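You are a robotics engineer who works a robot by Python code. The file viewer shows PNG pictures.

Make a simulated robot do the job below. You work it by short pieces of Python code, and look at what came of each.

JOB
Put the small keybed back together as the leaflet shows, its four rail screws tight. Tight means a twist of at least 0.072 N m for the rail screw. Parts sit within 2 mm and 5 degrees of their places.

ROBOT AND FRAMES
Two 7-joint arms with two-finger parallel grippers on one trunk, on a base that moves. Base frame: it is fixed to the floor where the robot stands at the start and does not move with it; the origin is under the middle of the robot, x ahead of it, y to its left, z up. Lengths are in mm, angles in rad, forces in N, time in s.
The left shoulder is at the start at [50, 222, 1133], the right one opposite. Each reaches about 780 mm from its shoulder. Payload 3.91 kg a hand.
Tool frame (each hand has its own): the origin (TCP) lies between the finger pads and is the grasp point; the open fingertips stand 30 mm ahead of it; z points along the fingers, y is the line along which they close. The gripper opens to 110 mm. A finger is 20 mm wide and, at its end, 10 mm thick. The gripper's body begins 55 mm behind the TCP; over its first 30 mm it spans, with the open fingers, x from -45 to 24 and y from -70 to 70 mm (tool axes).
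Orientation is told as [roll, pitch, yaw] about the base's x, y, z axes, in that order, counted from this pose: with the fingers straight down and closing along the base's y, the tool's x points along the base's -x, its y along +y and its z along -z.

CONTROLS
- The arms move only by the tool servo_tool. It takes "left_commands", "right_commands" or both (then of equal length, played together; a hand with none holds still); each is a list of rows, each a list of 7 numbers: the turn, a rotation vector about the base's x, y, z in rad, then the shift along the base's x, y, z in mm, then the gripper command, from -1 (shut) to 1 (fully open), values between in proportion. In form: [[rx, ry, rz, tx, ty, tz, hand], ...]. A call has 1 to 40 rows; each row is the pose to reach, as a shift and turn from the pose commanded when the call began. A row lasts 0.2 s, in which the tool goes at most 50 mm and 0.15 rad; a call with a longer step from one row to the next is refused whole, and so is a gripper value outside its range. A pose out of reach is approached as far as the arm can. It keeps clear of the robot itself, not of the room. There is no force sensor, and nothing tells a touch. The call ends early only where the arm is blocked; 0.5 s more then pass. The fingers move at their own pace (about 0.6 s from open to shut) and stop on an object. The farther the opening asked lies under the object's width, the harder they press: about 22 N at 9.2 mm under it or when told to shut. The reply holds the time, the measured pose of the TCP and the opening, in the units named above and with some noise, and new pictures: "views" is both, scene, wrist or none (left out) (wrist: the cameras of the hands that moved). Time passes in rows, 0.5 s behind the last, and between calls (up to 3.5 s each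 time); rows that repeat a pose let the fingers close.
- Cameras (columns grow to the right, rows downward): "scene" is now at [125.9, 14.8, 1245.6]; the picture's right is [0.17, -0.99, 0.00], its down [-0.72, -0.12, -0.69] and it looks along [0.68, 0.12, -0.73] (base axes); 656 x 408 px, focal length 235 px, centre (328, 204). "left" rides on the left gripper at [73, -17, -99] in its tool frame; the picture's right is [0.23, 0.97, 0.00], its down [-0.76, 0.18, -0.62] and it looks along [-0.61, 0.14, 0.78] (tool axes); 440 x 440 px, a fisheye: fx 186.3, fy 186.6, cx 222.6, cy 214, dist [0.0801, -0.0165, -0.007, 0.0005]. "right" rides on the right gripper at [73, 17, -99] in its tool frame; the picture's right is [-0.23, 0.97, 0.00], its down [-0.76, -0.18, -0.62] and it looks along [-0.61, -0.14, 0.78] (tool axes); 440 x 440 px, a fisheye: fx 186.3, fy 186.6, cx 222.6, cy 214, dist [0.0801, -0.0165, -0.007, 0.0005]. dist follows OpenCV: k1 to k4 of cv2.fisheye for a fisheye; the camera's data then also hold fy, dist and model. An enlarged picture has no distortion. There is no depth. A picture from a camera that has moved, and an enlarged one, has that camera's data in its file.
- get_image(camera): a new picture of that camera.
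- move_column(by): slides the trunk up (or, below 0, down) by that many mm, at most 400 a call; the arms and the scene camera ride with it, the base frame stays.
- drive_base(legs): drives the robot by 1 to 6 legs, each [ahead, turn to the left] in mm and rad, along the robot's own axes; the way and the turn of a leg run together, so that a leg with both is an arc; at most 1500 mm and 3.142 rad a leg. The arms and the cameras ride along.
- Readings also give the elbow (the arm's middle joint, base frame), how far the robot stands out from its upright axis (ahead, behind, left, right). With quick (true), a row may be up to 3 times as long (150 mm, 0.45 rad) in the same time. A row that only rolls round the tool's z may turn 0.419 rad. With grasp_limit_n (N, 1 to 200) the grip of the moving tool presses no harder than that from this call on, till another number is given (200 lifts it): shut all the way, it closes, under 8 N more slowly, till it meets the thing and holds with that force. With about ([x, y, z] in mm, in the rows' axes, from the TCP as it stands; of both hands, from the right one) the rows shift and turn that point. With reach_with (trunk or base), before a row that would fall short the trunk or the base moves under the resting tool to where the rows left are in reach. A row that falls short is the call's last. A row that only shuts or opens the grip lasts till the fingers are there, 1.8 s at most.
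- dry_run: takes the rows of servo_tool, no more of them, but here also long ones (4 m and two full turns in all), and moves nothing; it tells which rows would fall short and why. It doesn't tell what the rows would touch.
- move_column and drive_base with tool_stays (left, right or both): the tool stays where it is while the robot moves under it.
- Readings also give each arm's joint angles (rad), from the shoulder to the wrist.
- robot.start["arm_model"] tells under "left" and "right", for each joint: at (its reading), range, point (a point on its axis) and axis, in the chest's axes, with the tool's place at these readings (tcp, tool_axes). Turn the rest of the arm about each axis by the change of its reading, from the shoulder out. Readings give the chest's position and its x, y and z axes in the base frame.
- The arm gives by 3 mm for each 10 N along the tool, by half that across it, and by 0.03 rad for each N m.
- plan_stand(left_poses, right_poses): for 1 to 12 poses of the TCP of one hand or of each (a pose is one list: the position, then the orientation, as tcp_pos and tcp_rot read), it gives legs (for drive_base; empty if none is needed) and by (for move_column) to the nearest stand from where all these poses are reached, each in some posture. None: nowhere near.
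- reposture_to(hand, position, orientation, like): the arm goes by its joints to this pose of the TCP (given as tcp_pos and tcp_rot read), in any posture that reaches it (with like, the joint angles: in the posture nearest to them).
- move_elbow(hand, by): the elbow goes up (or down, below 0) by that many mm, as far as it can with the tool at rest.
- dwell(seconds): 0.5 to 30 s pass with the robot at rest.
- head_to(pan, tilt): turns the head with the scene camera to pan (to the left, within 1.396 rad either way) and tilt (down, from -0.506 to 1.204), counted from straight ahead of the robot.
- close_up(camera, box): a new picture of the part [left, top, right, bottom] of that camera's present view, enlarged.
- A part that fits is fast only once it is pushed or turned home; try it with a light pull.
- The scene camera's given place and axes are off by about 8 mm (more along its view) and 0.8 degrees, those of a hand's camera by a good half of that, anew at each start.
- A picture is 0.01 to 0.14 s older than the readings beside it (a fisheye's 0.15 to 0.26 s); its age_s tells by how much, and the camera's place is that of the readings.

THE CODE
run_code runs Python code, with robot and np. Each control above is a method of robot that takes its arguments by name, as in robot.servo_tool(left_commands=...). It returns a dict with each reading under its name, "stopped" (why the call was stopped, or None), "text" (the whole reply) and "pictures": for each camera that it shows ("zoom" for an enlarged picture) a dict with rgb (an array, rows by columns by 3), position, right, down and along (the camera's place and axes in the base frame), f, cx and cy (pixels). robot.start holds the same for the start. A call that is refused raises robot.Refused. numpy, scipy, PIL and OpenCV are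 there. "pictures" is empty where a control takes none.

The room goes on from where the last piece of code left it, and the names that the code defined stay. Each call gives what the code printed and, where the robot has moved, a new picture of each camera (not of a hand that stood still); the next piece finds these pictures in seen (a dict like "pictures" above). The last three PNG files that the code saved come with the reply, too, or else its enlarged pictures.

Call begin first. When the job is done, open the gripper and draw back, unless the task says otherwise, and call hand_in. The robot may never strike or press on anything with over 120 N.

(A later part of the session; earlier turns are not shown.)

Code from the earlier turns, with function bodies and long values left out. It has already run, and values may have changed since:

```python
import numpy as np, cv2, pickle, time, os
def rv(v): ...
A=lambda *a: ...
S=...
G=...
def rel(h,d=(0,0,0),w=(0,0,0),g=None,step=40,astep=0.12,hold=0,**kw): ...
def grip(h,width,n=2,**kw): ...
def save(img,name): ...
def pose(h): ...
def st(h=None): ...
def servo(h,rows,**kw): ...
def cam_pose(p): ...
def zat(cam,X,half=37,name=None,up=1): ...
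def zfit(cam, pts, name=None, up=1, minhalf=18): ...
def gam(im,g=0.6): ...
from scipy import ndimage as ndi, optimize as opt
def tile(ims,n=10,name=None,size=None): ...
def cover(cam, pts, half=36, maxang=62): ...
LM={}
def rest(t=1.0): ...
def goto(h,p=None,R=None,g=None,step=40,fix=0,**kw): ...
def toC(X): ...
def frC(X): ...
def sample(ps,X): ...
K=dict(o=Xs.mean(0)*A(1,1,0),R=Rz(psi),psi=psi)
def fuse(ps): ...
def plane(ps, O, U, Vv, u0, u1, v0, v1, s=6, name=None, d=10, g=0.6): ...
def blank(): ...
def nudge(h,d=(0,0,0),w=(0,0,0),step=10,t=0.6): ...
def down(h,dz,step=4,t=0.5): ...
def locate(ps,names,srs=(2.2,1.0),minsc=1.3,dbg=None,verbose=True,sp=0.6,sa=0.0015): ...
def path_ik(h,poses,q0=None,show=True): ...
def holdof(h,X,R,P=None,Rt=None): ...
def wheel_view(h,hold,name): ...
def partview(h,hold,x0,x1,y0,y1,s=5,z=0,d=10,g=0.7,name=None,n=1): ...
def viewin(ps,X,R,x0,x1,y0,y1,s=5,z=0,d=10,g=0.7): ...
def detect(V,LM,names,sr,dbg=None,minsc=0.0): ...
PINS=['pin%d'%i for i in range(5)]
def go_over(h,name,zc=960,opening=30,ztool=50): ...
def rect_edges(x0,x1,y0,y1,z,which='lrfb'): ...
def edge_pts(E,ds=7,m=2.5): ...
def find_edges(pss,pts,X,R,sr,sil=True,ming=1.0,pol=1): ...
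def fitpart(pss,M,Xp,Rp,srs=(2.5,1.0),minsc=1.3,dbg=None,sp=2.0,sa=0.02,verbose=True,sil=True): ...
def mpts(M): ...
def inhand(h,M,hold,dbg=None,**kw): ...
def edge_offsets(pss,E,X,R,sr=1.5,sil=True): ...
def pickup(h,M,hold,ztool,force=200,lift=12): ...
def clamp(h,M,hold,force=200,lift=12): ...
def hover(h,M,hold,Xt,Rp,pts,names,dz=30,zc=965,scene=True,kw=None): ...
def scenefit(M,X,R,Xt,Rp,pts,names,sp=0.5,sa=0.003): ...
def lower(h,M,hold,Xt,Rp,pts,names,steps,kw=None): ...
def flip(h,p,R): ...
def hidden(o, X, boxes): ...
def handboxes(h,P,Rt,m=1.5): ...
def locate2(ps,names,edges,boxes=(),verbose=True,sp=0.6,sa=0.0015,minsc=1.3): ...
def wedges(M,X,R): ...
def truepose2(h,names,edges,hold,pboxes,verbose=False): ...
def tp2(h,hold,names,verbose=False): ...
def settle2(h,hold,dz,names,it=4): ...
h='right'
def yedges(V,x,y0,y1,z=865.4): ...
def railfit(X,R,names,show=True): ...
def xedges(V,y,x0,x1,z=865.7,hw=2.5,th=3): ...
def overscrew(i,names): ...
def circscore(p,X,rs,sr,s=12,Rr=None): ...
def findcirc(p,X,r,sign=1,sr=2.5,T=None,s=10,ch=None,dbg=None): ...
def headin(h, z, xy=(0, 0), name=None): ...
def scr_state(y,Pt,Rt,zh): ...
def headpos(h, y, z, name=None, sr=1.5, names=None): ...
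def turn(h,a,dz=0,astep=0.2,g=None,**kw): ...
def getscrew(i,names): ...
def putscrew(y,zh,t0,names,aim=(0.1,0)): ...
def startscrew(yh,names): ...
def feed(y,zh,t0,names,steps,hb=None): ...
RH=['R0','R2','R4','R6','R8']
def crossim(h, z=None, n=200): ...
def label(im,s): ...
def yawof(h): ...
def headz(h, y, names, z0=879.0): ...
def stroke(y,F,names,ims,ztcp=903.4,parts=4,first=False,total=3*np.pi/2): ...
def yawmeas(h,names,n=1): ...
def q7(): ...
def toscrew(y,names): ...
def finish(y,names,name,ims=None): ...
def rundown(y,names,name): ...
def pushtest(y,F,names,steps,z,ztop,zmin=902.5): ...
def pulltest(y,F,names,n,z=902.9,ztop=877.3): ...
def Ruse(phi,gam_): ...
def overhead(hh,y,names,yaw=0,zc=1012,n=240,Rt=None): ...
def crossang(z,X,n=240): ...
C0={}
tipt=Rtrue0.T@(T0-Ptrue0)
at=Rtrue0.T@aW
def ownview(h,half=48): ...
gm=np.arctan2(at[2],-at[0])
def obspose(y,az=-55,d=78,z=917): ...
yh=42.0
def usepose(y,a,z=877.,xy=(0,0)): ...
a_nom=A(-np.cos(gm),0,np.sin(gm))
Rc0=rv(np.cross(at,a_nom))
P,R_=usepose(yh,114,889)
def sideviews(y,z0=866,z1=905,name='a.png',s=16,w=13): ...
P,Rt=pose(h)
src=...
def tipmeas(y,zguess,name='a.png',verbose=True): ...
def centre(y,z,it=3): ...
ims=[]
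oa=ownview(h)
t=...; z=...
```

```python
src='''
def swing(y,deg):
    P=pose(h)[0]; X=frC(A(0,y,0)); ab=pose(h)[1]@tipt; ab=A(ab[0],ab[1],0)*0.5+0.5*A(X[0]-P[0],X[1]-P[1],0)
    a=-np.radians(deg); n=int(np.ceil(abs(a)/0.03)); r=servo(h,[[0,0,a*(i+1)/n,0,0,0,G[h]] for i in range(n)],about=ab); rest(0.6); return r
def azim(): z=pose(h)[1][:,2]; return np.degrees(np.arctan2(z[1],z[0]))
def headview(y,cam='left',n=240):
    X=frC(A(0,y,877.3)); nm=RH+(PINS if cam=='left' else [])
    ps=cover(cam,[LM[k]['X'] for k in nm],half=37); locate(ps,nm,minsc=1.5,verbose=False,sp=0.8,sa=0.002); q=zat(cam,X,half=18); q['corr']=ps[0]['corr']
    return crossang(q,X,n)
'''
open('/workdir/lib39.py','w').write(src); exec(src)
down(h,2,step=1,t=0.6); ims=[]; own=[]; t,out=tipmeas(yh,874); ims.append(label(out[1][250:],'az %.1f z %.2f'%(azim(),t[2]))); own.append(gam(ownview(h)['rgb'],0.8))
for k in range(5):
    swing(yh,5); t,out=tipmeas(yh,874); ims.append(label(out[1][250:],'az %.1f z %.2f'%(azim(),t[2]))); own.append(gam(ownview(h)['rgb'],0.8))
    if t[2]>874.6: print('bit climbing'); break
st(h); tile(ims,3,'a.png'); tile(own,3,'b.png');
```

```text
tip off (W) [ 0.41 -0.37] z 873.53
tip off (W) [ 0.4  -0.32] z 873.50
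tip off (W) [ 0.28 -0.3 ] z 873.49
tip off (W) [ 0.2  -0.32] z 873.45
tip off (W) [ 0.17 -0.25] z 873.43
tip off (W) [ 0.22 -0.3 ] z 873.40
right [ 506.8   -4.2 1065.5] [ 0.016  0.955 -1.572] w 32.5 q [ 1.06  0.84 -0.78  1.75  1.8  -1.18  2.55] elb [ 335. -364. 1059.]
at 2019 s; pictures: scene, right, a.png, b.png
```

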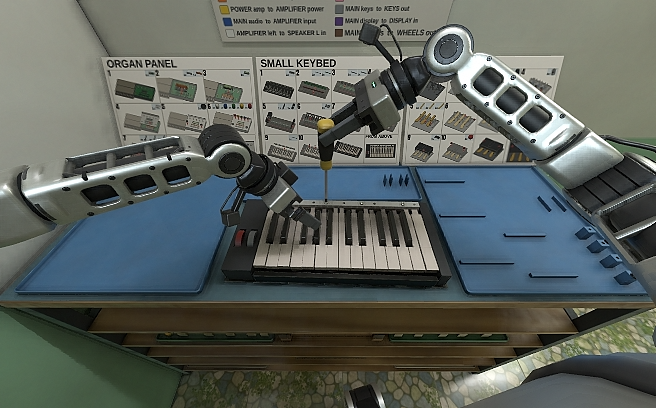

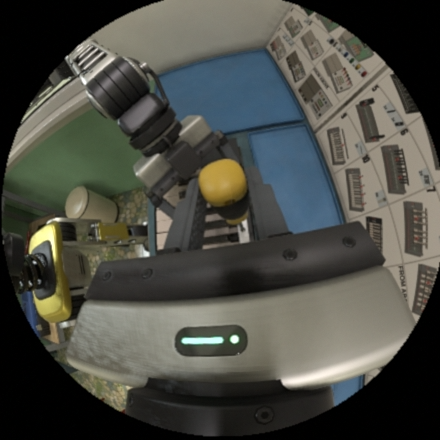

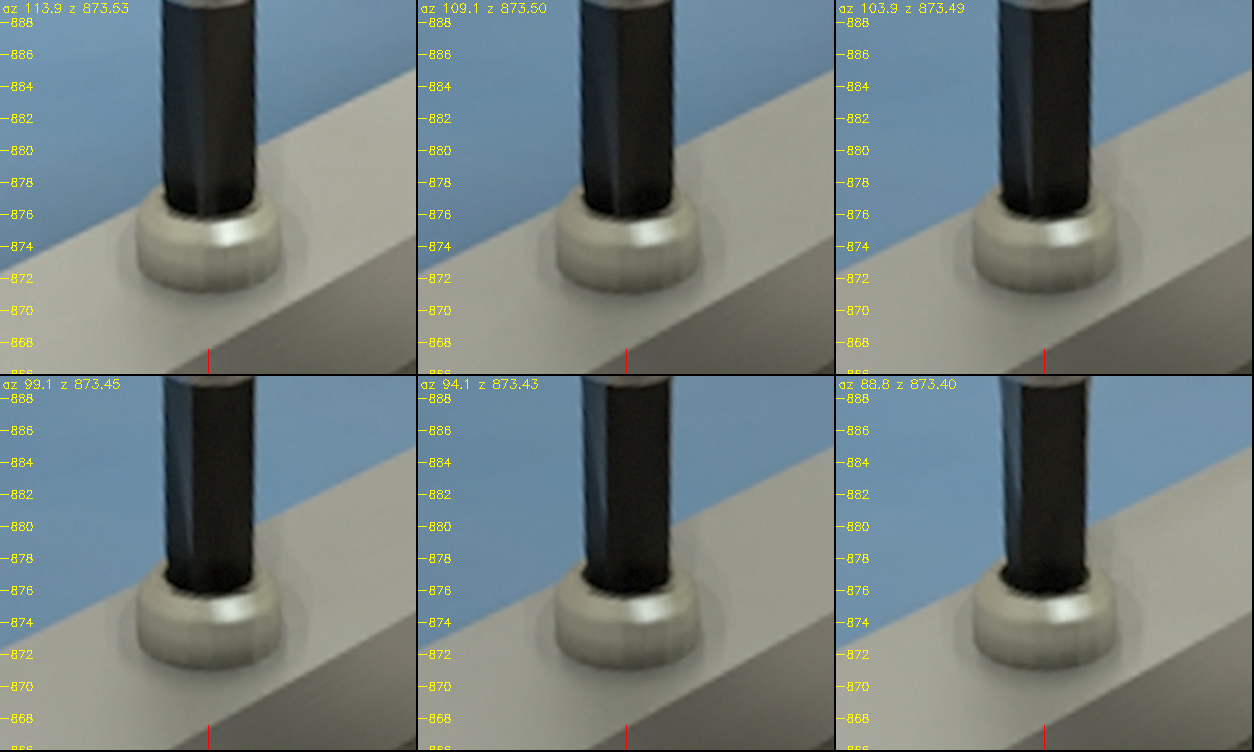

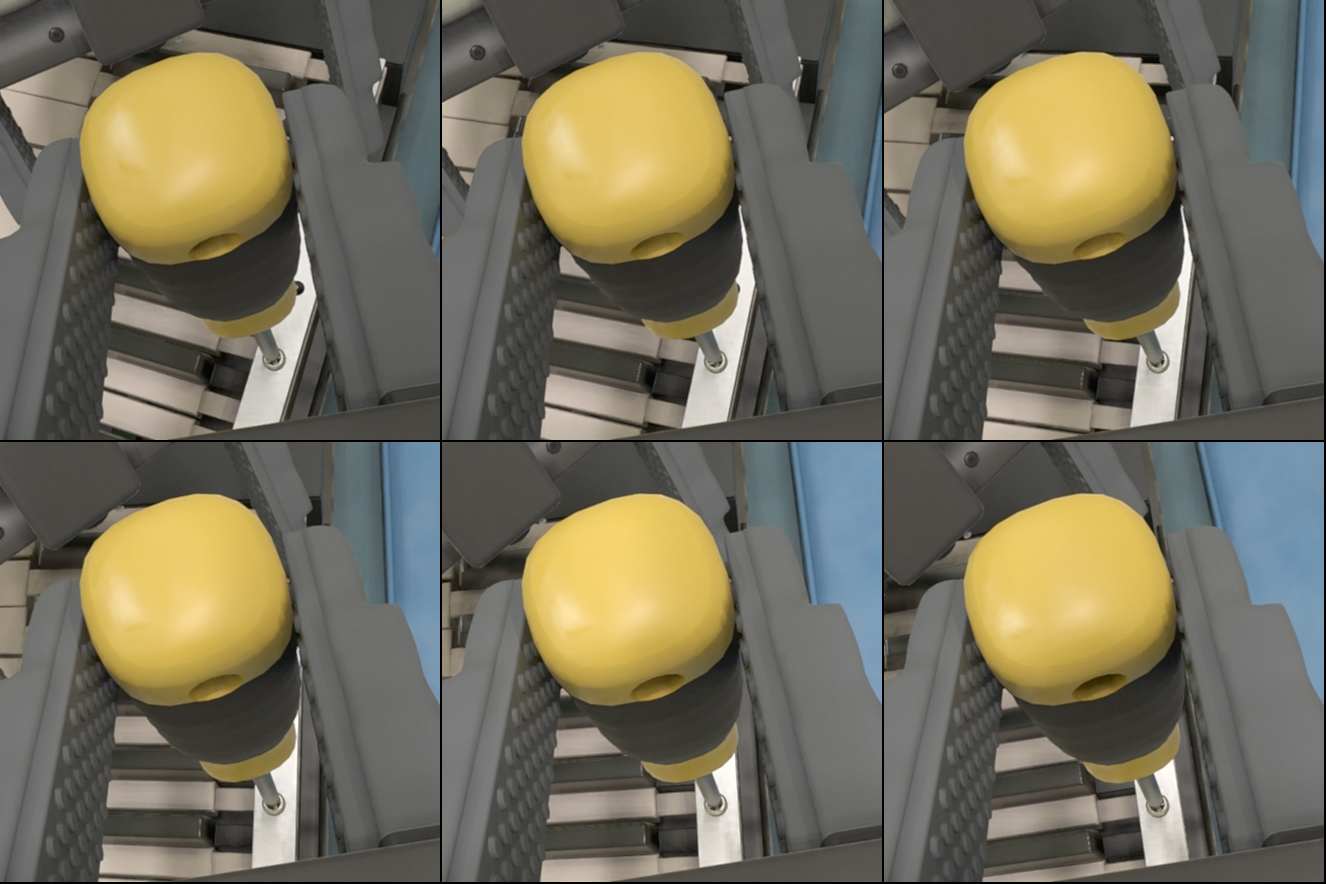

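```python
src='''
def owncross(y):
    # the cross by the right hand's camera, past the lifted tip
    X=frC(A(0,y,877.3)); q=zat(h,X,half=18); fuse([q]); Y,sc,d=circscore(q,X,(2.88,3.62),3.5); return crossang(q,Y)
'''
open('/workdir/lib40.py','w').write(src); exec(src)
rel(h,[0,0,8],step=1); rel(h,[0,0,17],step=4); rest(0.8)
c,im=owncross(yh); c2,im2=headview(yh); c3,im3=headview(yh,'scene'); print(c,c2,c3,'was',C0[yh]); tile([im,im2,im3],3,'a.png'); t,out=tipmeas(yh,895,'b.png')
```

```text
76 68 89 was 52
tip off (W) [ 0.45 -0.62] z 895.98
at 2023 s; pictures: scene, right, a.png, b.png
```

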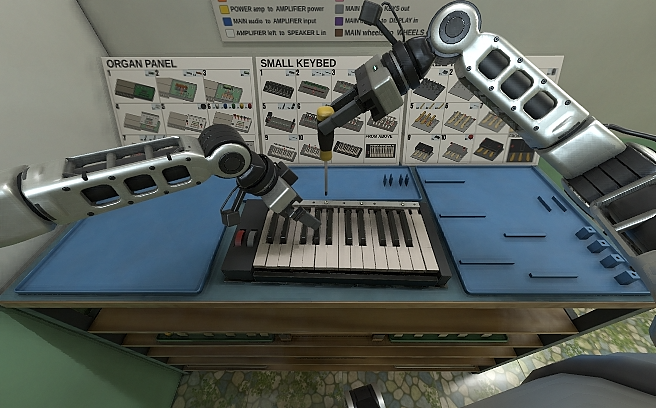

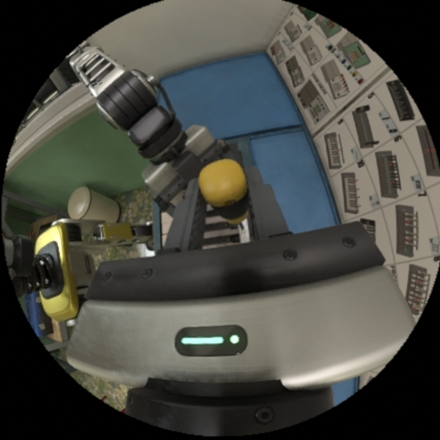

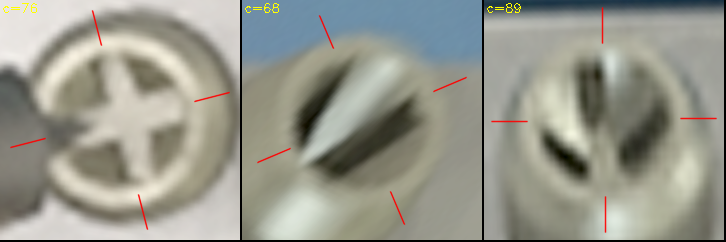

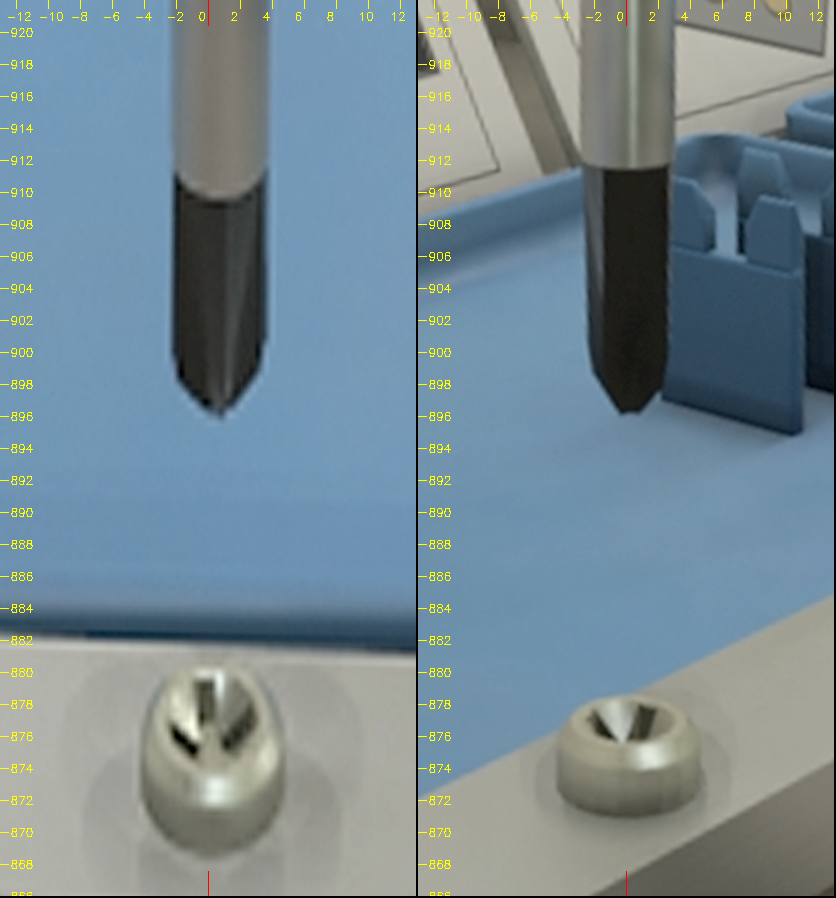

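```python
src='''
def holetrack(o,ref=None):
    # the handle's hanging hole in the hand's own picture
    g=np.log(o['rgb'][...,0].astype(np.float32)+12); g=g-cv2.GaussianBlur(g,(0,0),9)
    if ref is None: S['htpl']=g[226:266,182:250].copy(); return A(0,0)
    r=cv2.matchTemplate(g[186:306,122:310],S['htpl'],cv2.TM_CCOEFF_NORMED); i,j=np.unravel_index(r.argmax(),r.shape)
    def sub(a,b,c): return 0.5*(a-c)/(a-2*b+c)
    try: return A(j+sub(*r[i,j-1:j+2])-60,i+sub(*r[i-1:i+2,j])-40)
    except Exception: return A(np.nan,np.nan)
def engage(y,z):
    t=centre(y,z,it=2); down(h,t[2]-880.3,step=2,t=0.8); t=centre(y,880,it=2); z=t[2]
    for k in range(8):
        dz=2 if z>876.2 else 1; down(h,dz,step=1,t=0.6); t,out=tipmeas(y,max(z-dz,874))
        if z-t[2]<0.35 or t[2]<873.75: break
        z=t[2]
    return t
def zread(n=6): return np.mean([pose(h)[0][2] for i in range(n) if rest(0.5)])
'''
open('/workdir/lib41.py','w').write(src); exec(src)
t=engage(yh,896); oa=ownview(h); holetrack(oa)
grip(h,0,n=4,grasp_limit_n=5); rest(1.0); ob=ownview(h); print('weak grip',S[h+'_width'],holetrack(ob,1).round(2),'tcp z %.2f'%zread(4)); own=[oa,ob]
for k in range(1,6):
    down(h,1,step=1); o=ownview(h); hv=holetrack(o,1); print(k,hv.round(2),'tcp z %.2f'%zread(4),S[h+'_width']); own.append(o)
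    if np.hypot(*hv)>6: break
tile([gam(o['rgb'][30:400,60:330],0.8) for o in own],4,'b.png'); t,out=tipmeas(yh,874)
```

```text
tip off (W) [ 0.51 -0.62] z 895.97
tip off (W) [ 0.4  -0.45] z 895.95
tip off (W) [-0.18 -1.  ] z 879.79
tip off (W) [0.09 0.13] z 879.60
tip off (W) [0.02 0.18] z 878.15
tip off (W) [0.14 0.38] z 876.03
tip off (W) [0.27 0.3 ] z 874.86
tip off (W) [ 0.18 -0.17] z 873.60
weak grip 33.4 [-0.41 -0.15] tcp z 1065.40
1 [-0.88 -0.05] tcp z 1065.40 33.4
2 [-0.9  -0.06] tcp z 1065.40 33.4
3 [-1.04 -0.13] tcp z 1065.30 33.4
4 [-1.34 -0.26] tcp z 1065.60 33.4
5 [-0.96 -1.05] tcp z 1065.50 33.4
tip off (W) [ 0.05 -0.17] z 873.33
at 2051 s; pictures: scene, right, b.png, a.png
```

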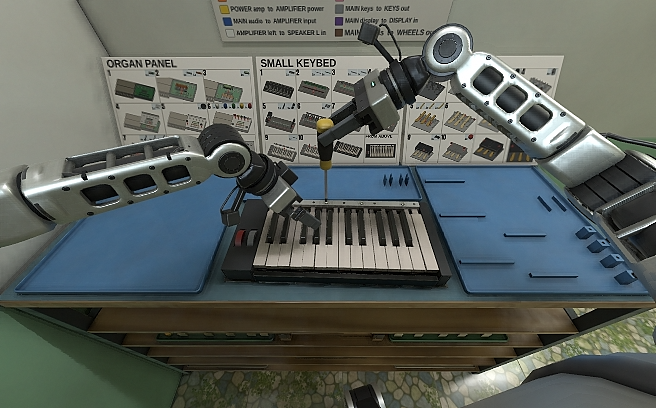

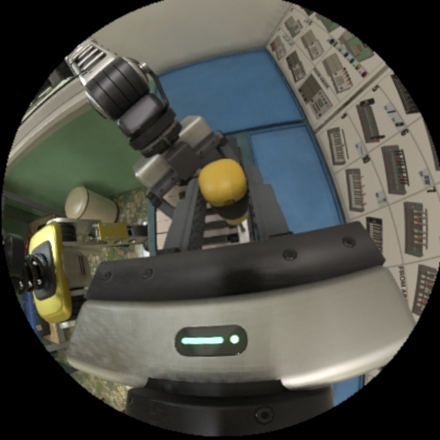

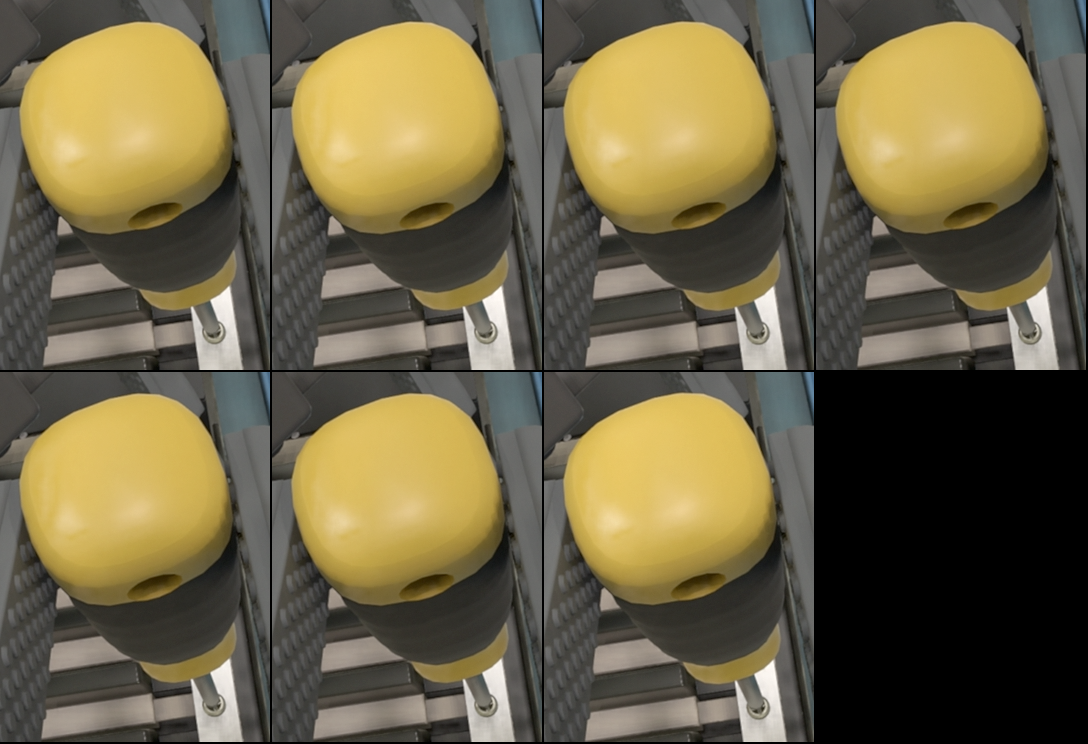

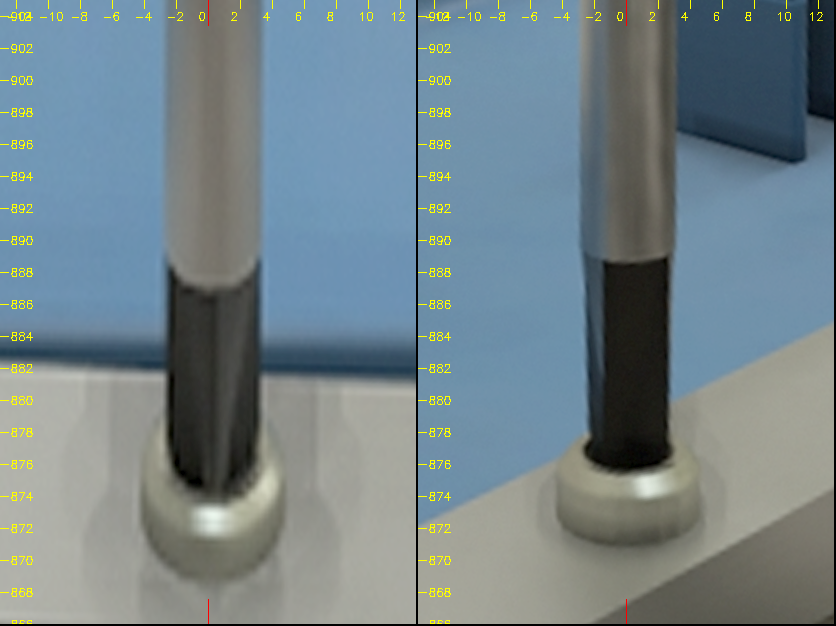

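```python
for F in (4,3,2):
    grip(h,0,n=4,grasp_limit_n=F); rest(1.0); o=ownview(h); hv=holetrack(o,1); print(F,hv.round(2),'tcp z %.2f'%zread(3),S[h+'_width']); own.append(o)
    if np.hypot(*hv)>4: break
Fs=F; tile([gam(o['rgb'][30:400,60:330],0.8) for o in own[-4:]],4,'b.png'); st(h); blank()
```

```text
4 [-1.34 -1.22] tcp z 1065.50 33.4
3 [-3.26 -5.1 ] tcp z 1063.13 33.3
right [ 505.8   -3.6 1063.1] [ 0.006  0.956 -1.581] w 33.3 q [ 1.06  0.85 -0.8   1.75  1.81 -1.17  2.55] elb [ 339. -367. 1062.]
at 2058 s; pictures: scene, b.png
```

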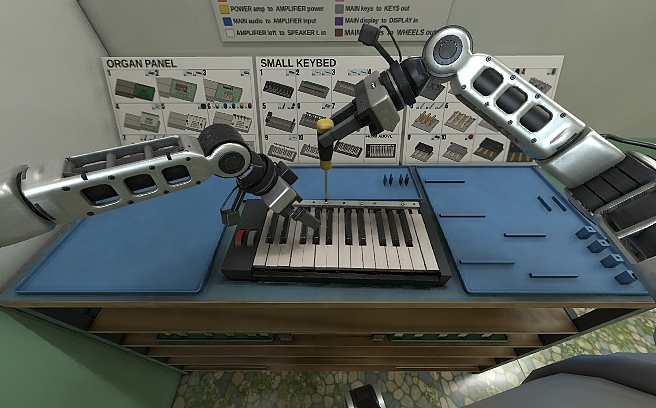

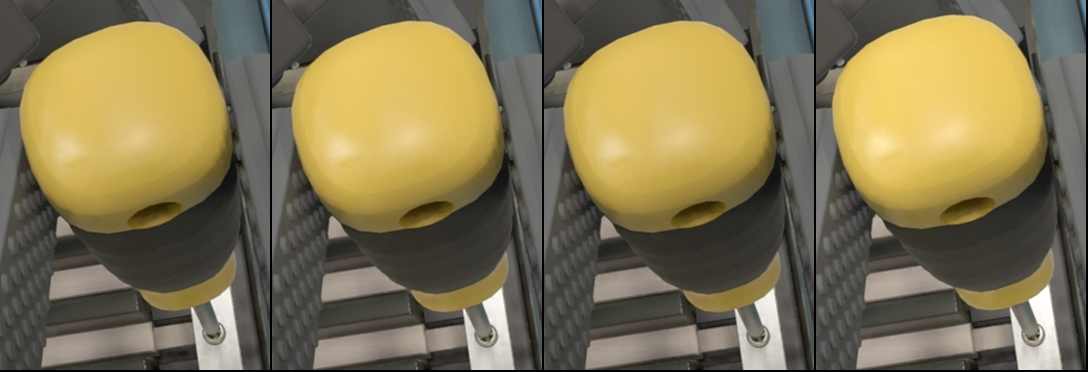

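```python
grip(h,0,n=2,grasp_limit_n=12); grip(h,0,n=2,grasp_limit_n=200); rest(0.5); rel(h,[0,0,8],step=1); rel(h,[0,0,20],step=4); rest(0.8)
t,out=tipmeas(yh,898); c,im=owncross(yh); print('cross',c); C1={yh:c}
def settip(y,t):
    global tipt
    Ps=[];
    for i in range(4): rest(0.5); Ps.append(pose(h))
    X=frC(A(0,y,0))+t; tipt=np.mean([R_.T@(X-P) for P,R_ in Ps],0); print('tip in tool',tipt.round(2))
settip(yh,t)
def tonext(y,az):
    global yh
    Pl,Rl=obspose(y)
    if y>yh: goto('left',Pl,Rl,step=15)
    P,R_=usepose(y,az,905); goto(h,P,R_,step=12,astep=0.06)
    if y<yh: goto('left',Pl,Rl,step=15)
    P,R_=usepose(y,az,890); goto(h,P,R_,step=5); rest(1.0); yh=y; st(h)
tonext(137.85,108); t=engage(yh,890)
```

```text
tip off (W) [ 0.99 -0.06] z 898.56
cross 78
tip in tool [-144.78    0.62  125.03]
right [ 516.1   93.4 1081.6] [ 0.007  0.947 -1.25 ] w 32.3 q [ 1.25  0.45 -0.87  1.32  1.86 -1.4   2.27] elb [ 388. -248. 1080.]
tip off (W) [ 2.44 -0.15] z 889.78
tip off (W) [0.96 0.09] z 889.98
tip off (W) [-0.25  0.06] z 889.71
tip off (W) [-2.1  -0.15] z 881.04
tip off (W) [1.92 0.39] z 881.17
tip off (W) [ 0.06 -0.58] z 880.89
tip off (W) [-0.09 -1.49] z 879.00
tip off (W) [-0.78 -1.29] z 877.05
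tip off (W) [-0.82 -1.09] z 874.83
tip off (W) [-0.55 -1.02] z 874.78
at 2084 s; pictures: scene, right, left, a.png
```

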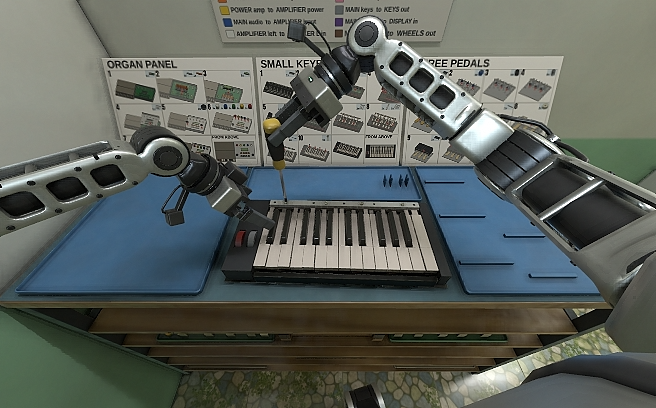

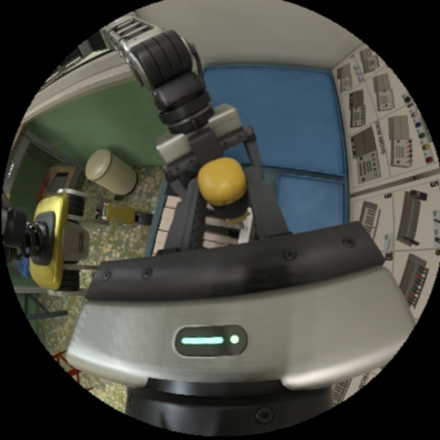

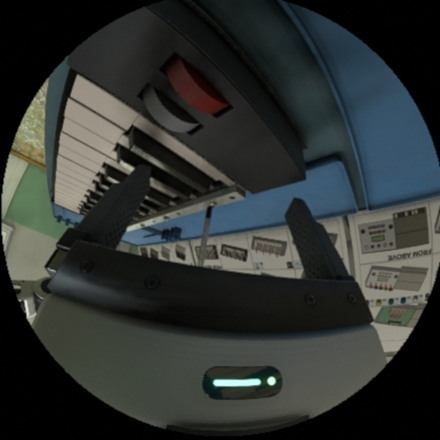

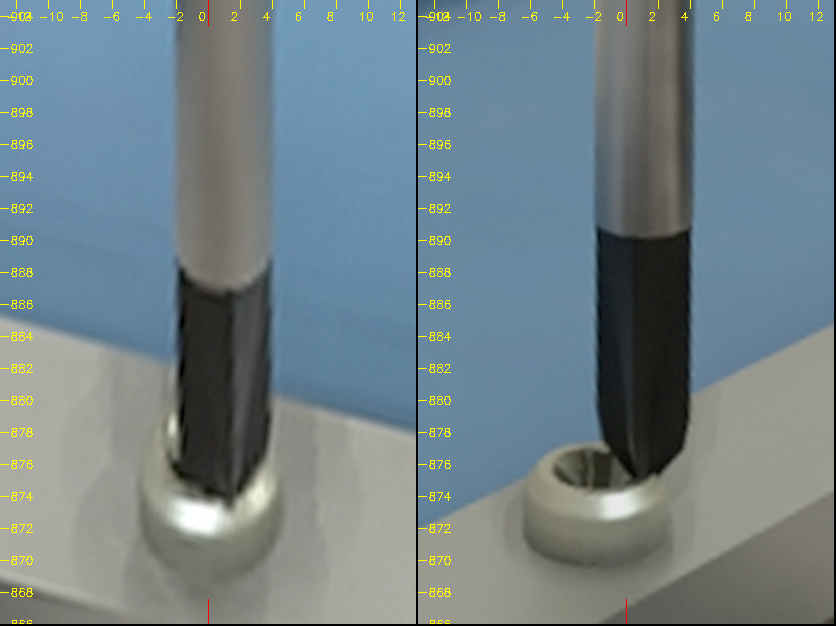

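```python
rel(h,[0,0,9],step=1.5); rest(0.8)
src='''
def edgepair(q,X,U,zs,wd,lim=9):
    u=np.arange(-lim,lim,0.05); pr=np.sqrt(sample(q,X+u[None,:,None]*U+zs[:,None,None]*A(0,0,1)).astype(float)+4).mean(0)
    g=np.sqrt(np.abs(ndi.gaussian_filter1d(pr[:,2]-pr[:,0],3,order=1))*2+np.abs(ndi.gaussian_filter1d(pr.mean(1),3,order=1))); w0=int(wd*20)
    b=max((g[i]+g[i+w],i,w) for w in range(w0-5,w0+6) for i in range(len(u)-w)); return u[b[1]]+b[2]*0.025
def leftplane(q,X,U,u0,u1,z0,z1):
    im=plane([q],A(X[0],X[1],0),U,A(0,0,1),u0,u1,z0,z1,16,None,0,0.7).astype(np.float32).mean(2); return im-cv2.GaussianBlur(im,(0,0),12)
def sideviews(y,z0=866,z1=905,name='a.png',s=16,w=13):
    X=frC(A(0,y,(z0+z1)/2)); out=[]; pics=[]
    for cam in ('scene','left'):
        q=zfit(cam,[X+A(a,b,c) for a in(-w*.7,w*.7) for b in(-w*.7,w*.7) for c in(z0-X[2],z1-X[2])],minhalf=18)
        d=X-cam_pose(q)[0]; U=A(d[1],-d[0],0); U/=np.linalg.norm(U)
        if cam=='scene':
            ps=cover(cam,[LM[k]['X'] for k in RH],half=37); locate(ps,RH,minsc=1.5,verbose=False,sp=0.8,sa=0.002); q['corr']=ps[0]['corr']
        else:
            fuse([q])
            if 'ltpl' in S:
                r=cv2.matchTemplate(leftplane(q,X,U,-10,10,866,879.5),S['ltpl'],cv2.TM_CCOEFF_NORMED); i,j=np.unravel_index(r.argmax(),r.shape); S['lsc']=r.max()
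                q['corr']=q['corr']+np.r_[-(j-64)/16*U+A(0,0,(i-64)/16),0,0,0]
        pics.append(q); im=plane([q],A(X[0],X[1],0),U,A(0,0,1),-w,w,z0,z1,s,None,2,0.7)
        cv2.line(im,(int(w*s),0),(int(w*s),25),(255,0,0),1); cv2.line(im,(int(w*s),im.shape[0]-25),(int(w*s),im.shape[0]),(255,0,0),1); out.append(im)
        S['U'+cam]=U; S['el'+cam]=np.arctan2(-d[2],np.hypot(d[0],d[1]))
    if name: tile(out,2,name)
    return out,pics
'''
open('/workdir/lib42.py','w').write(src); exec(src)
S.pop('ltpl',None); out,pics=sideviews(yh,866,910,'b.png'); q=pics[1]; X=frC(A(0,yh,877.3))
Y,sc,d=circscore(q,X,(2.88,3.62),6.0); print('ring',toC(Y).round(2),sc); o=cam_pose(q)[0]; dr=(Y-o)/np.linalg.norm(Y-o); e=(X-o)-dr*((X-o)@dr); print(e)
q['corr']=q['corr']+np.r_[e,0,0,0]; S['ltpl']=leftplane(q,X,S['Uleft'],-10,10,866,879.5)[64:-64,64:-64].copy()
t,out=tipmeas(yh,884); print(S['lsc'])
```

```text
ring [ -3.76 140.9  877.3 ] 2.5740164939020245
[ 1.091 -0.151  1.803]
tip off (W) [-2.38 -1.98] z 885.11
0.9919992
at 2086 s; pictures: scene, right, b.png, a.png
```

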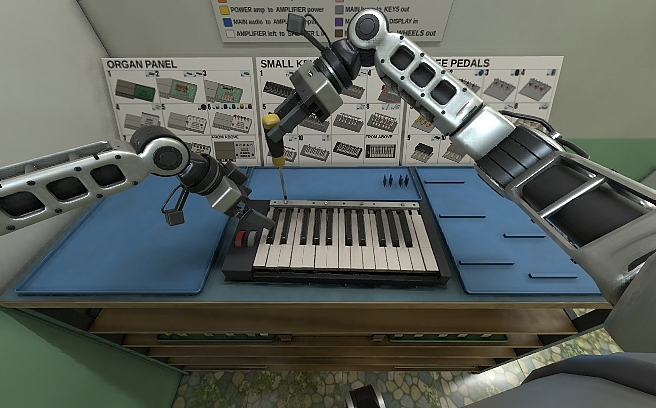

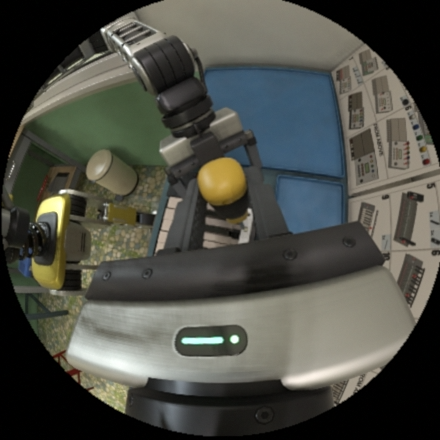

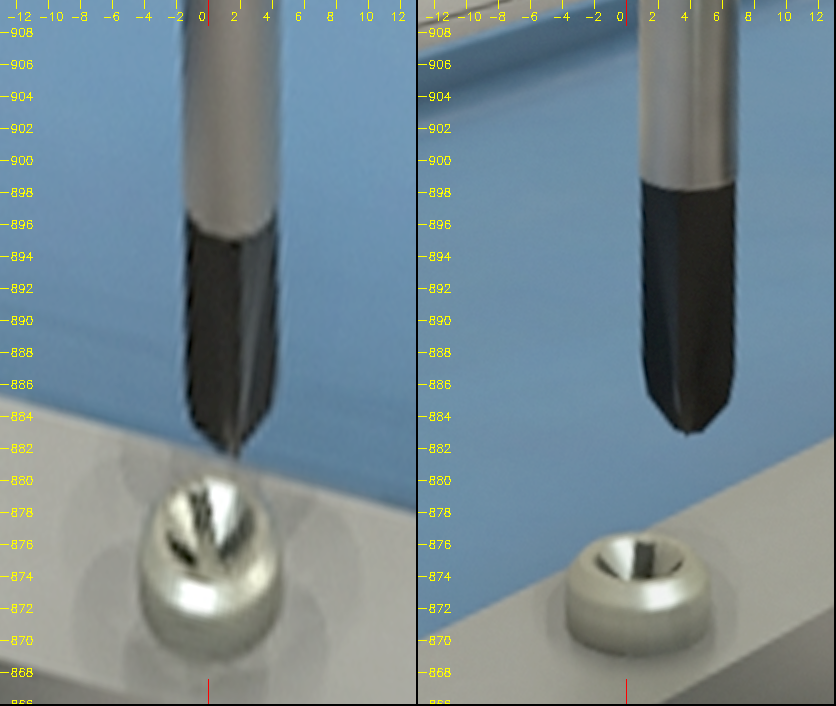

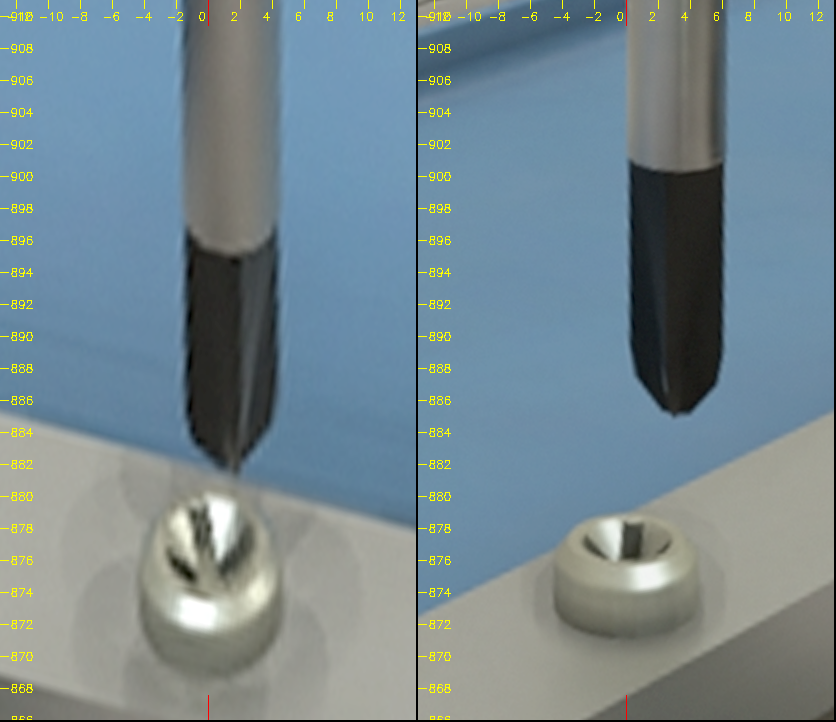

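```python
src='''
def tighten(y,deg=25,press=3):
    down(h,press,step=1,t=0.6); ims=[]; oa=ownview(h); holetrack(oa); t,out=tipmeas(y,874); ims.append(label(out[1][250:],'az %.1f z %.2f'%(azim(),t[2])))
    assert t[2]<874.1 and np.hypot(t[0],t[1])<1.0
    n=int(round(deg/5))
    for k in range(n):
        swing(y,deg/n); t,out=tipmeas(y,874); ims.append(label(out[1][250:],'az %.1f z %.2f'%(azim(),t[2]))); print('  hole',holetrack(ownview(h),1).round(1),'q',np.round(S[h+'_joint angles'],2),'elbow z',round(S[h+'_elbow'][2]))
        if t[2]>874.6: print('bit climbing'); break
    rel(h,[0,0,8],step=1); rel(h,[0,0,20],step=4); rest(0.8); c,im=owncross(y); C1[y]=c; print('cross',c,'was',C0[y]); tile(ims,3,'a.png'); save(im,'b.png')
'''
open('/workdir/lib43.py','w').write(src); exec(src)
t=engage(yh,885); tighten(yh)
```

```text
tip off (W) [-2.36 -1.97] z 885.11
tip off (W) [-0.32  0.07] z 884.76
tip off (W) [-0.26  0.11] z 880.65
tip off (W) [-0.28  0.21] z 878.59
tip off (W) [-0.24  0.32] z 876.25
tip off (W) [-0.06  0.04] z 874.02
tip off (W) [-0.06  0.04] z 873.98
tip off (W) [-0.06  0.04] z 873.93
tip off (W) [-0.13 -0.01] z 873.93
  hole [ 1.  -0.9] q [ 1.18  0.49 -0.87  1.42  1.8  -1.3   2.35] elbow z 1064
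tip off (W) [-0.13  0.04] z 873.90
  hole [ 0.8 -0.9] q [ 1.19  0.54 -0.91  1.51  1.77 -1.22  2.47] elbow z 1065
tip off (W) [-0.04  0.04] z 873.92
  hole [ 0.5 -0.8] q [ 1.18  0.57 -0.92  1.58  1.7  -1.15  2.59] elbow z 1064
tip off (W) [-0.01  0.05] z 873.92
  hole [ 0.1 -0.9] q [ 1.18  0.59 -0.93  1.65  1.62 -1.1   2.71] elbow z 1065
tip off (W) [-0.04  0.12] z 873.90
  hole [ 0. -1.] q [ 1.18  0.61 -0.95  1.72  1.52 -1.06  2.86] elbow z 1062
cross 83 was 58
at 2107 s; pictures: scene, right, a.png, b.png
```

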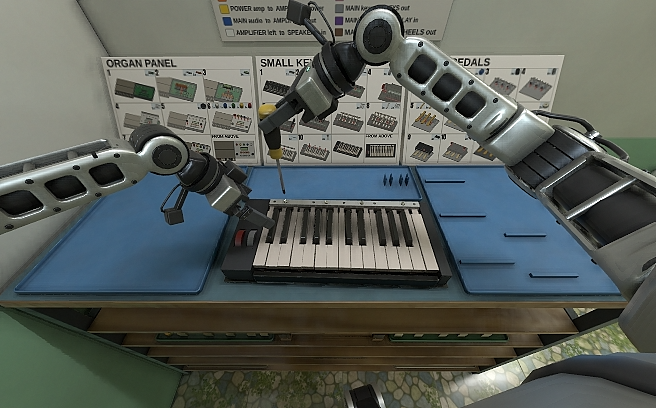

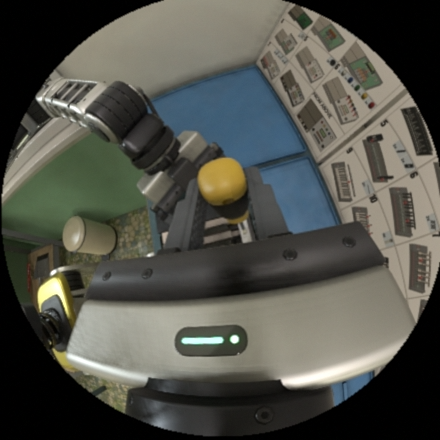

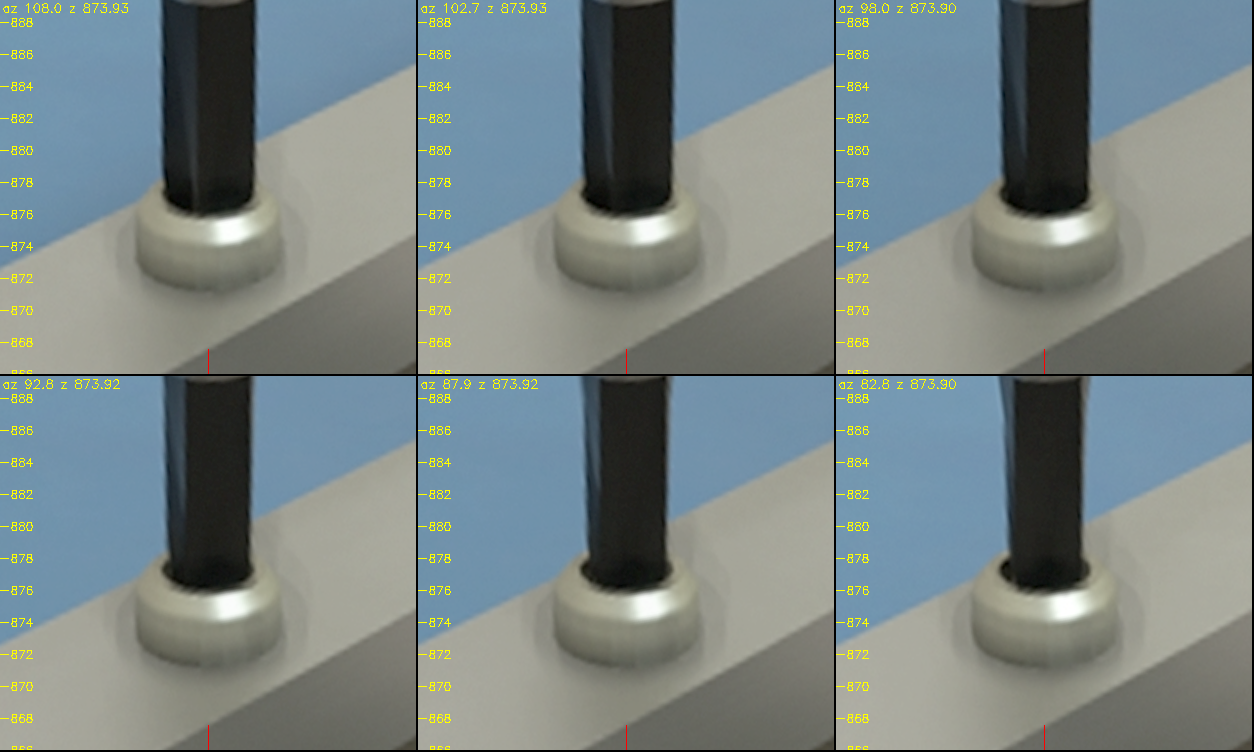

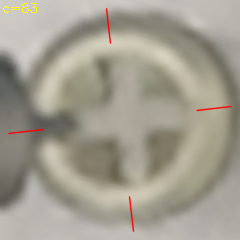

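```python
t,out=tipmeas(yh,898); settip(yh,t)
tonext(-42.0,113); t=engage(yh,890); print(S['lsc']); tighten(yh)
```

```text
tip off (W) [ 0.23 -0.04] z 899.14
tip in tool [-144.15   -0.4   123.94]
right [ 512.7  -85.4 1079.3] [ 0.     0.943 -1.162] w 32.2 q [ 1.14  0.84 -0.73  1.41  2.1  -1.67  2.04] elb [ 344. -363. 1078.]
tip off (W) [ 0.89 -1.54] z 888.62
tip off (W) [-0.12 -0.56] z 888.29
tip off (W) [-0.   -0.23] z 880.28
tip off (W) [ 0.14 -0.13] z 878.31
tip off (W) [ 0.18 -0.06] z 876.29
tip off (W) [ 0.28 -0.06] z 874.26
tip off (W) [ 0.5  -0.13] z 873.44
0.7207923
tip off (W) [ 0.25 -0.18] z 873.53
tip off (W) [ 0.48 -0.15] z 873.43
  hole [ 0.5 -0.7] q [ 1.06  0.89 -0.71  1.5   2.08 -1.56  2.08] elbow z 1066
tip off (W) [ 0.56 -0.24] z 873.39
  hole [ 0.3 -0.8] q [ 1.03  0.93 -0.7   1.57  2.06 -1.48  2.15] elbow z 1070
tip off (W) [ 0.21 -0.09] z 873.47
  hole [-1.  -0.1] q [ 1.    0.98 -0.69  1.65  2.03 -1.39  2.24] elbow z 1072
tip off (W) [ 0.16 -0.11] z 873.48
  hole [ 0.  -0.9] q [ 0.98  1.03 -0.7   1.72  2.02 -1.29  2.3 ] elbow z 1076
tip off (W) [ 0.26 -0.08] z 873.46
  hole [ 0.3 -0.8] q [ 0.96  1.07 -0.7   1.79  1.98 -1.21  2.4 ] elbow z 1075
cross 78 was 53
at 2140 s; pictures: scene, right, left, a.png, b.png
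```

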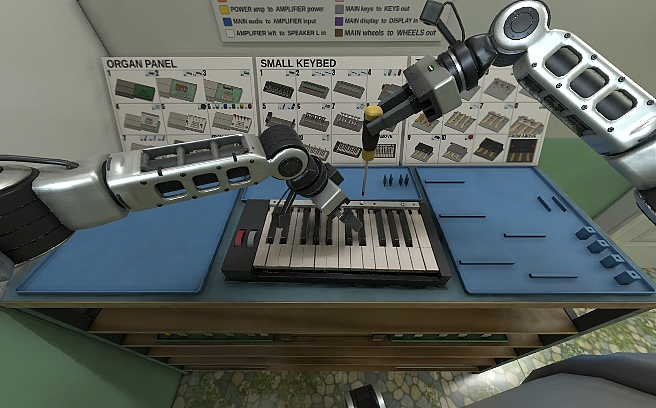

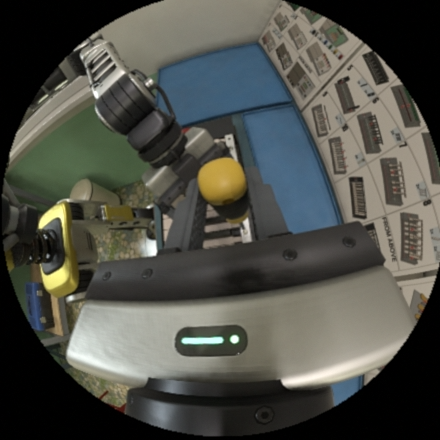

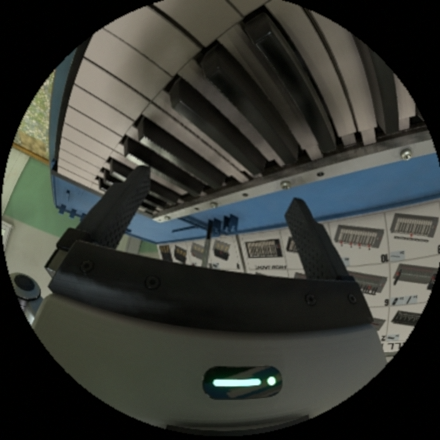

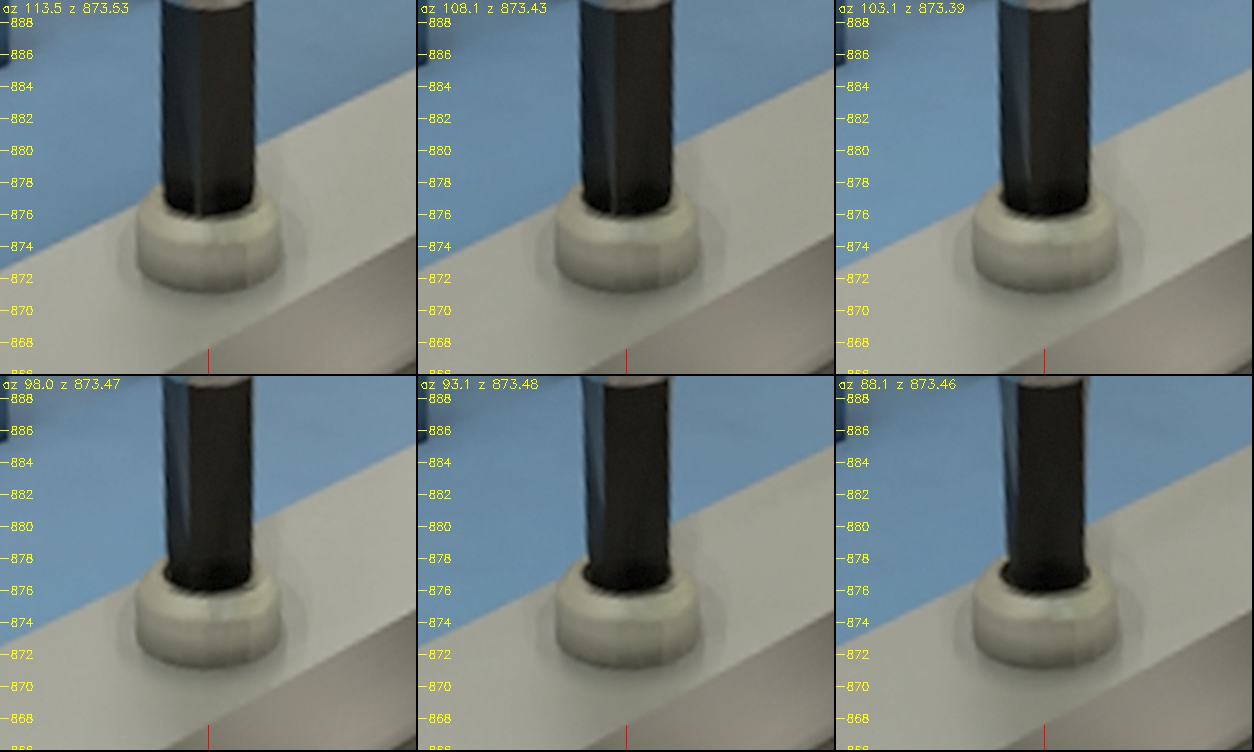

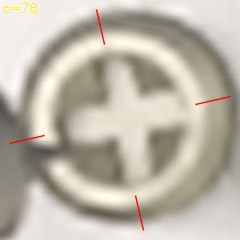

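```python
t=engage(yh,898); down(h,1,step=1); oa=ownview(h); holetrack(oa); own=[label(gam(oa['rgb'][30:400,60:330],0.8),'start')]; ims=[]
t,out=tipmeas(yh,874); ims.append(label(out[1][250:],'start az %.1f z %.2f'%(azim(),t[2])))
for F,dg in ((3,4),(3,4)):
    grip(h,0,n=4,grasp_limit_n=F); rest(0.8); h0=holetrack(ownview(h),1)
    swing(yh,dg); o=ownview(h); hv=holetrack(o,1); t,out=tipmeas(yh,874); print('F',F,'hole',h0.round(1),hv.round(1),'az %.1f'%azim(),S[h+'_width'])
    own.append(label(gam(o['rgb'][30:400,60:330],0.8),'F%d'%F)); ims.append(label(out[1][250:],'F%d az %.1f z %.2f'%(F,azim(),t[2])))
tile(own,4,'b.png'); tile(ims,3,'a.png');
```

```text
tip off (W) [-0.1   0.05] z 899.03
tip off (W) [-0.12 -0.2 ] z 879.77
tip off (W) [-0.07 -0.19] z 877.73
tip off (W) [ 0.13 -0.15] z 875.80
tip off (W) [ 0.2  -0.04] z 874.64
tip off (W) [ 0.18 -0.06] z 873.53
tip off (W) [ 0.27 -0.13] z 873.49
tip off (W) [ 0.43 -0.17] z 873.39
F 3 hole [-0.2 -0.1] [-0.2 -0. ] az 84.2 33.0
tip off (W) [ 0.61 -0.23] z 873.43
F 3 hole [-0.2 -0. ] [-1.2 -0.2] az 80.4 33.0
at 2155 s; pictures: scene, right, b.png, a.png
```

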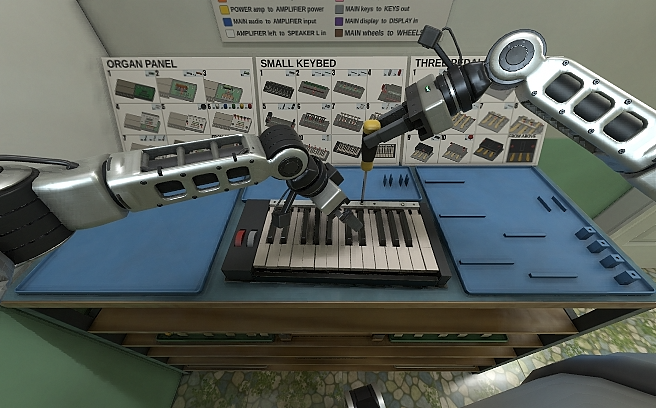

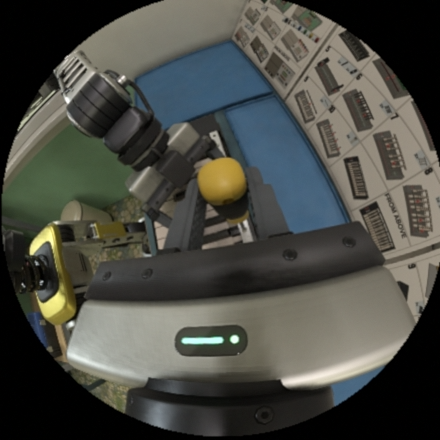

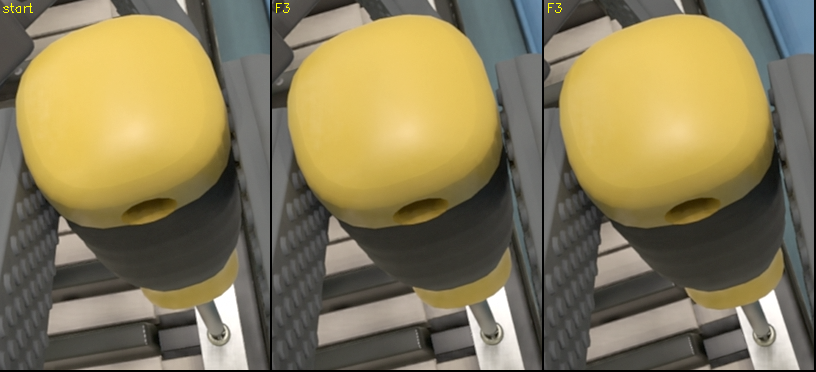

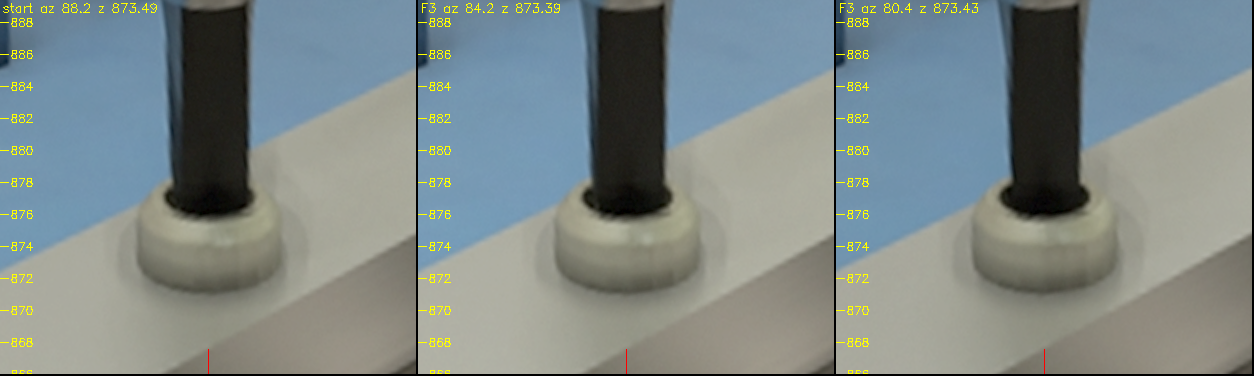

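```python
grip(h,0,n=2,grasp_limit_n=12); grip(h,0,n=2,grasp_limit_n=200); rest(0.5); rel(h,[0,0,8],step=1); rel(h,[0,0,22],step=4); rest(0.8)
c,im=owncross(yh); print('cross',c,'az',azim()); save(im,'b.png'); t,out=tipmeas(yh,900); st(h)
```

```text
cross 86 az 80.23094089956169
tip off (W) [-0.05 -0.3 ] z 903.08
right [ 501.4  -85.9 1093.7] [-0.003  0.945 -1.745] w 32.0 q [ 1.01  1.11 -0.68  1.88  1.9  -1.16  2.62] elb [ 291. -425. 1089.]
at 2161 s; pictures: scene, right, b.png, a.png
```

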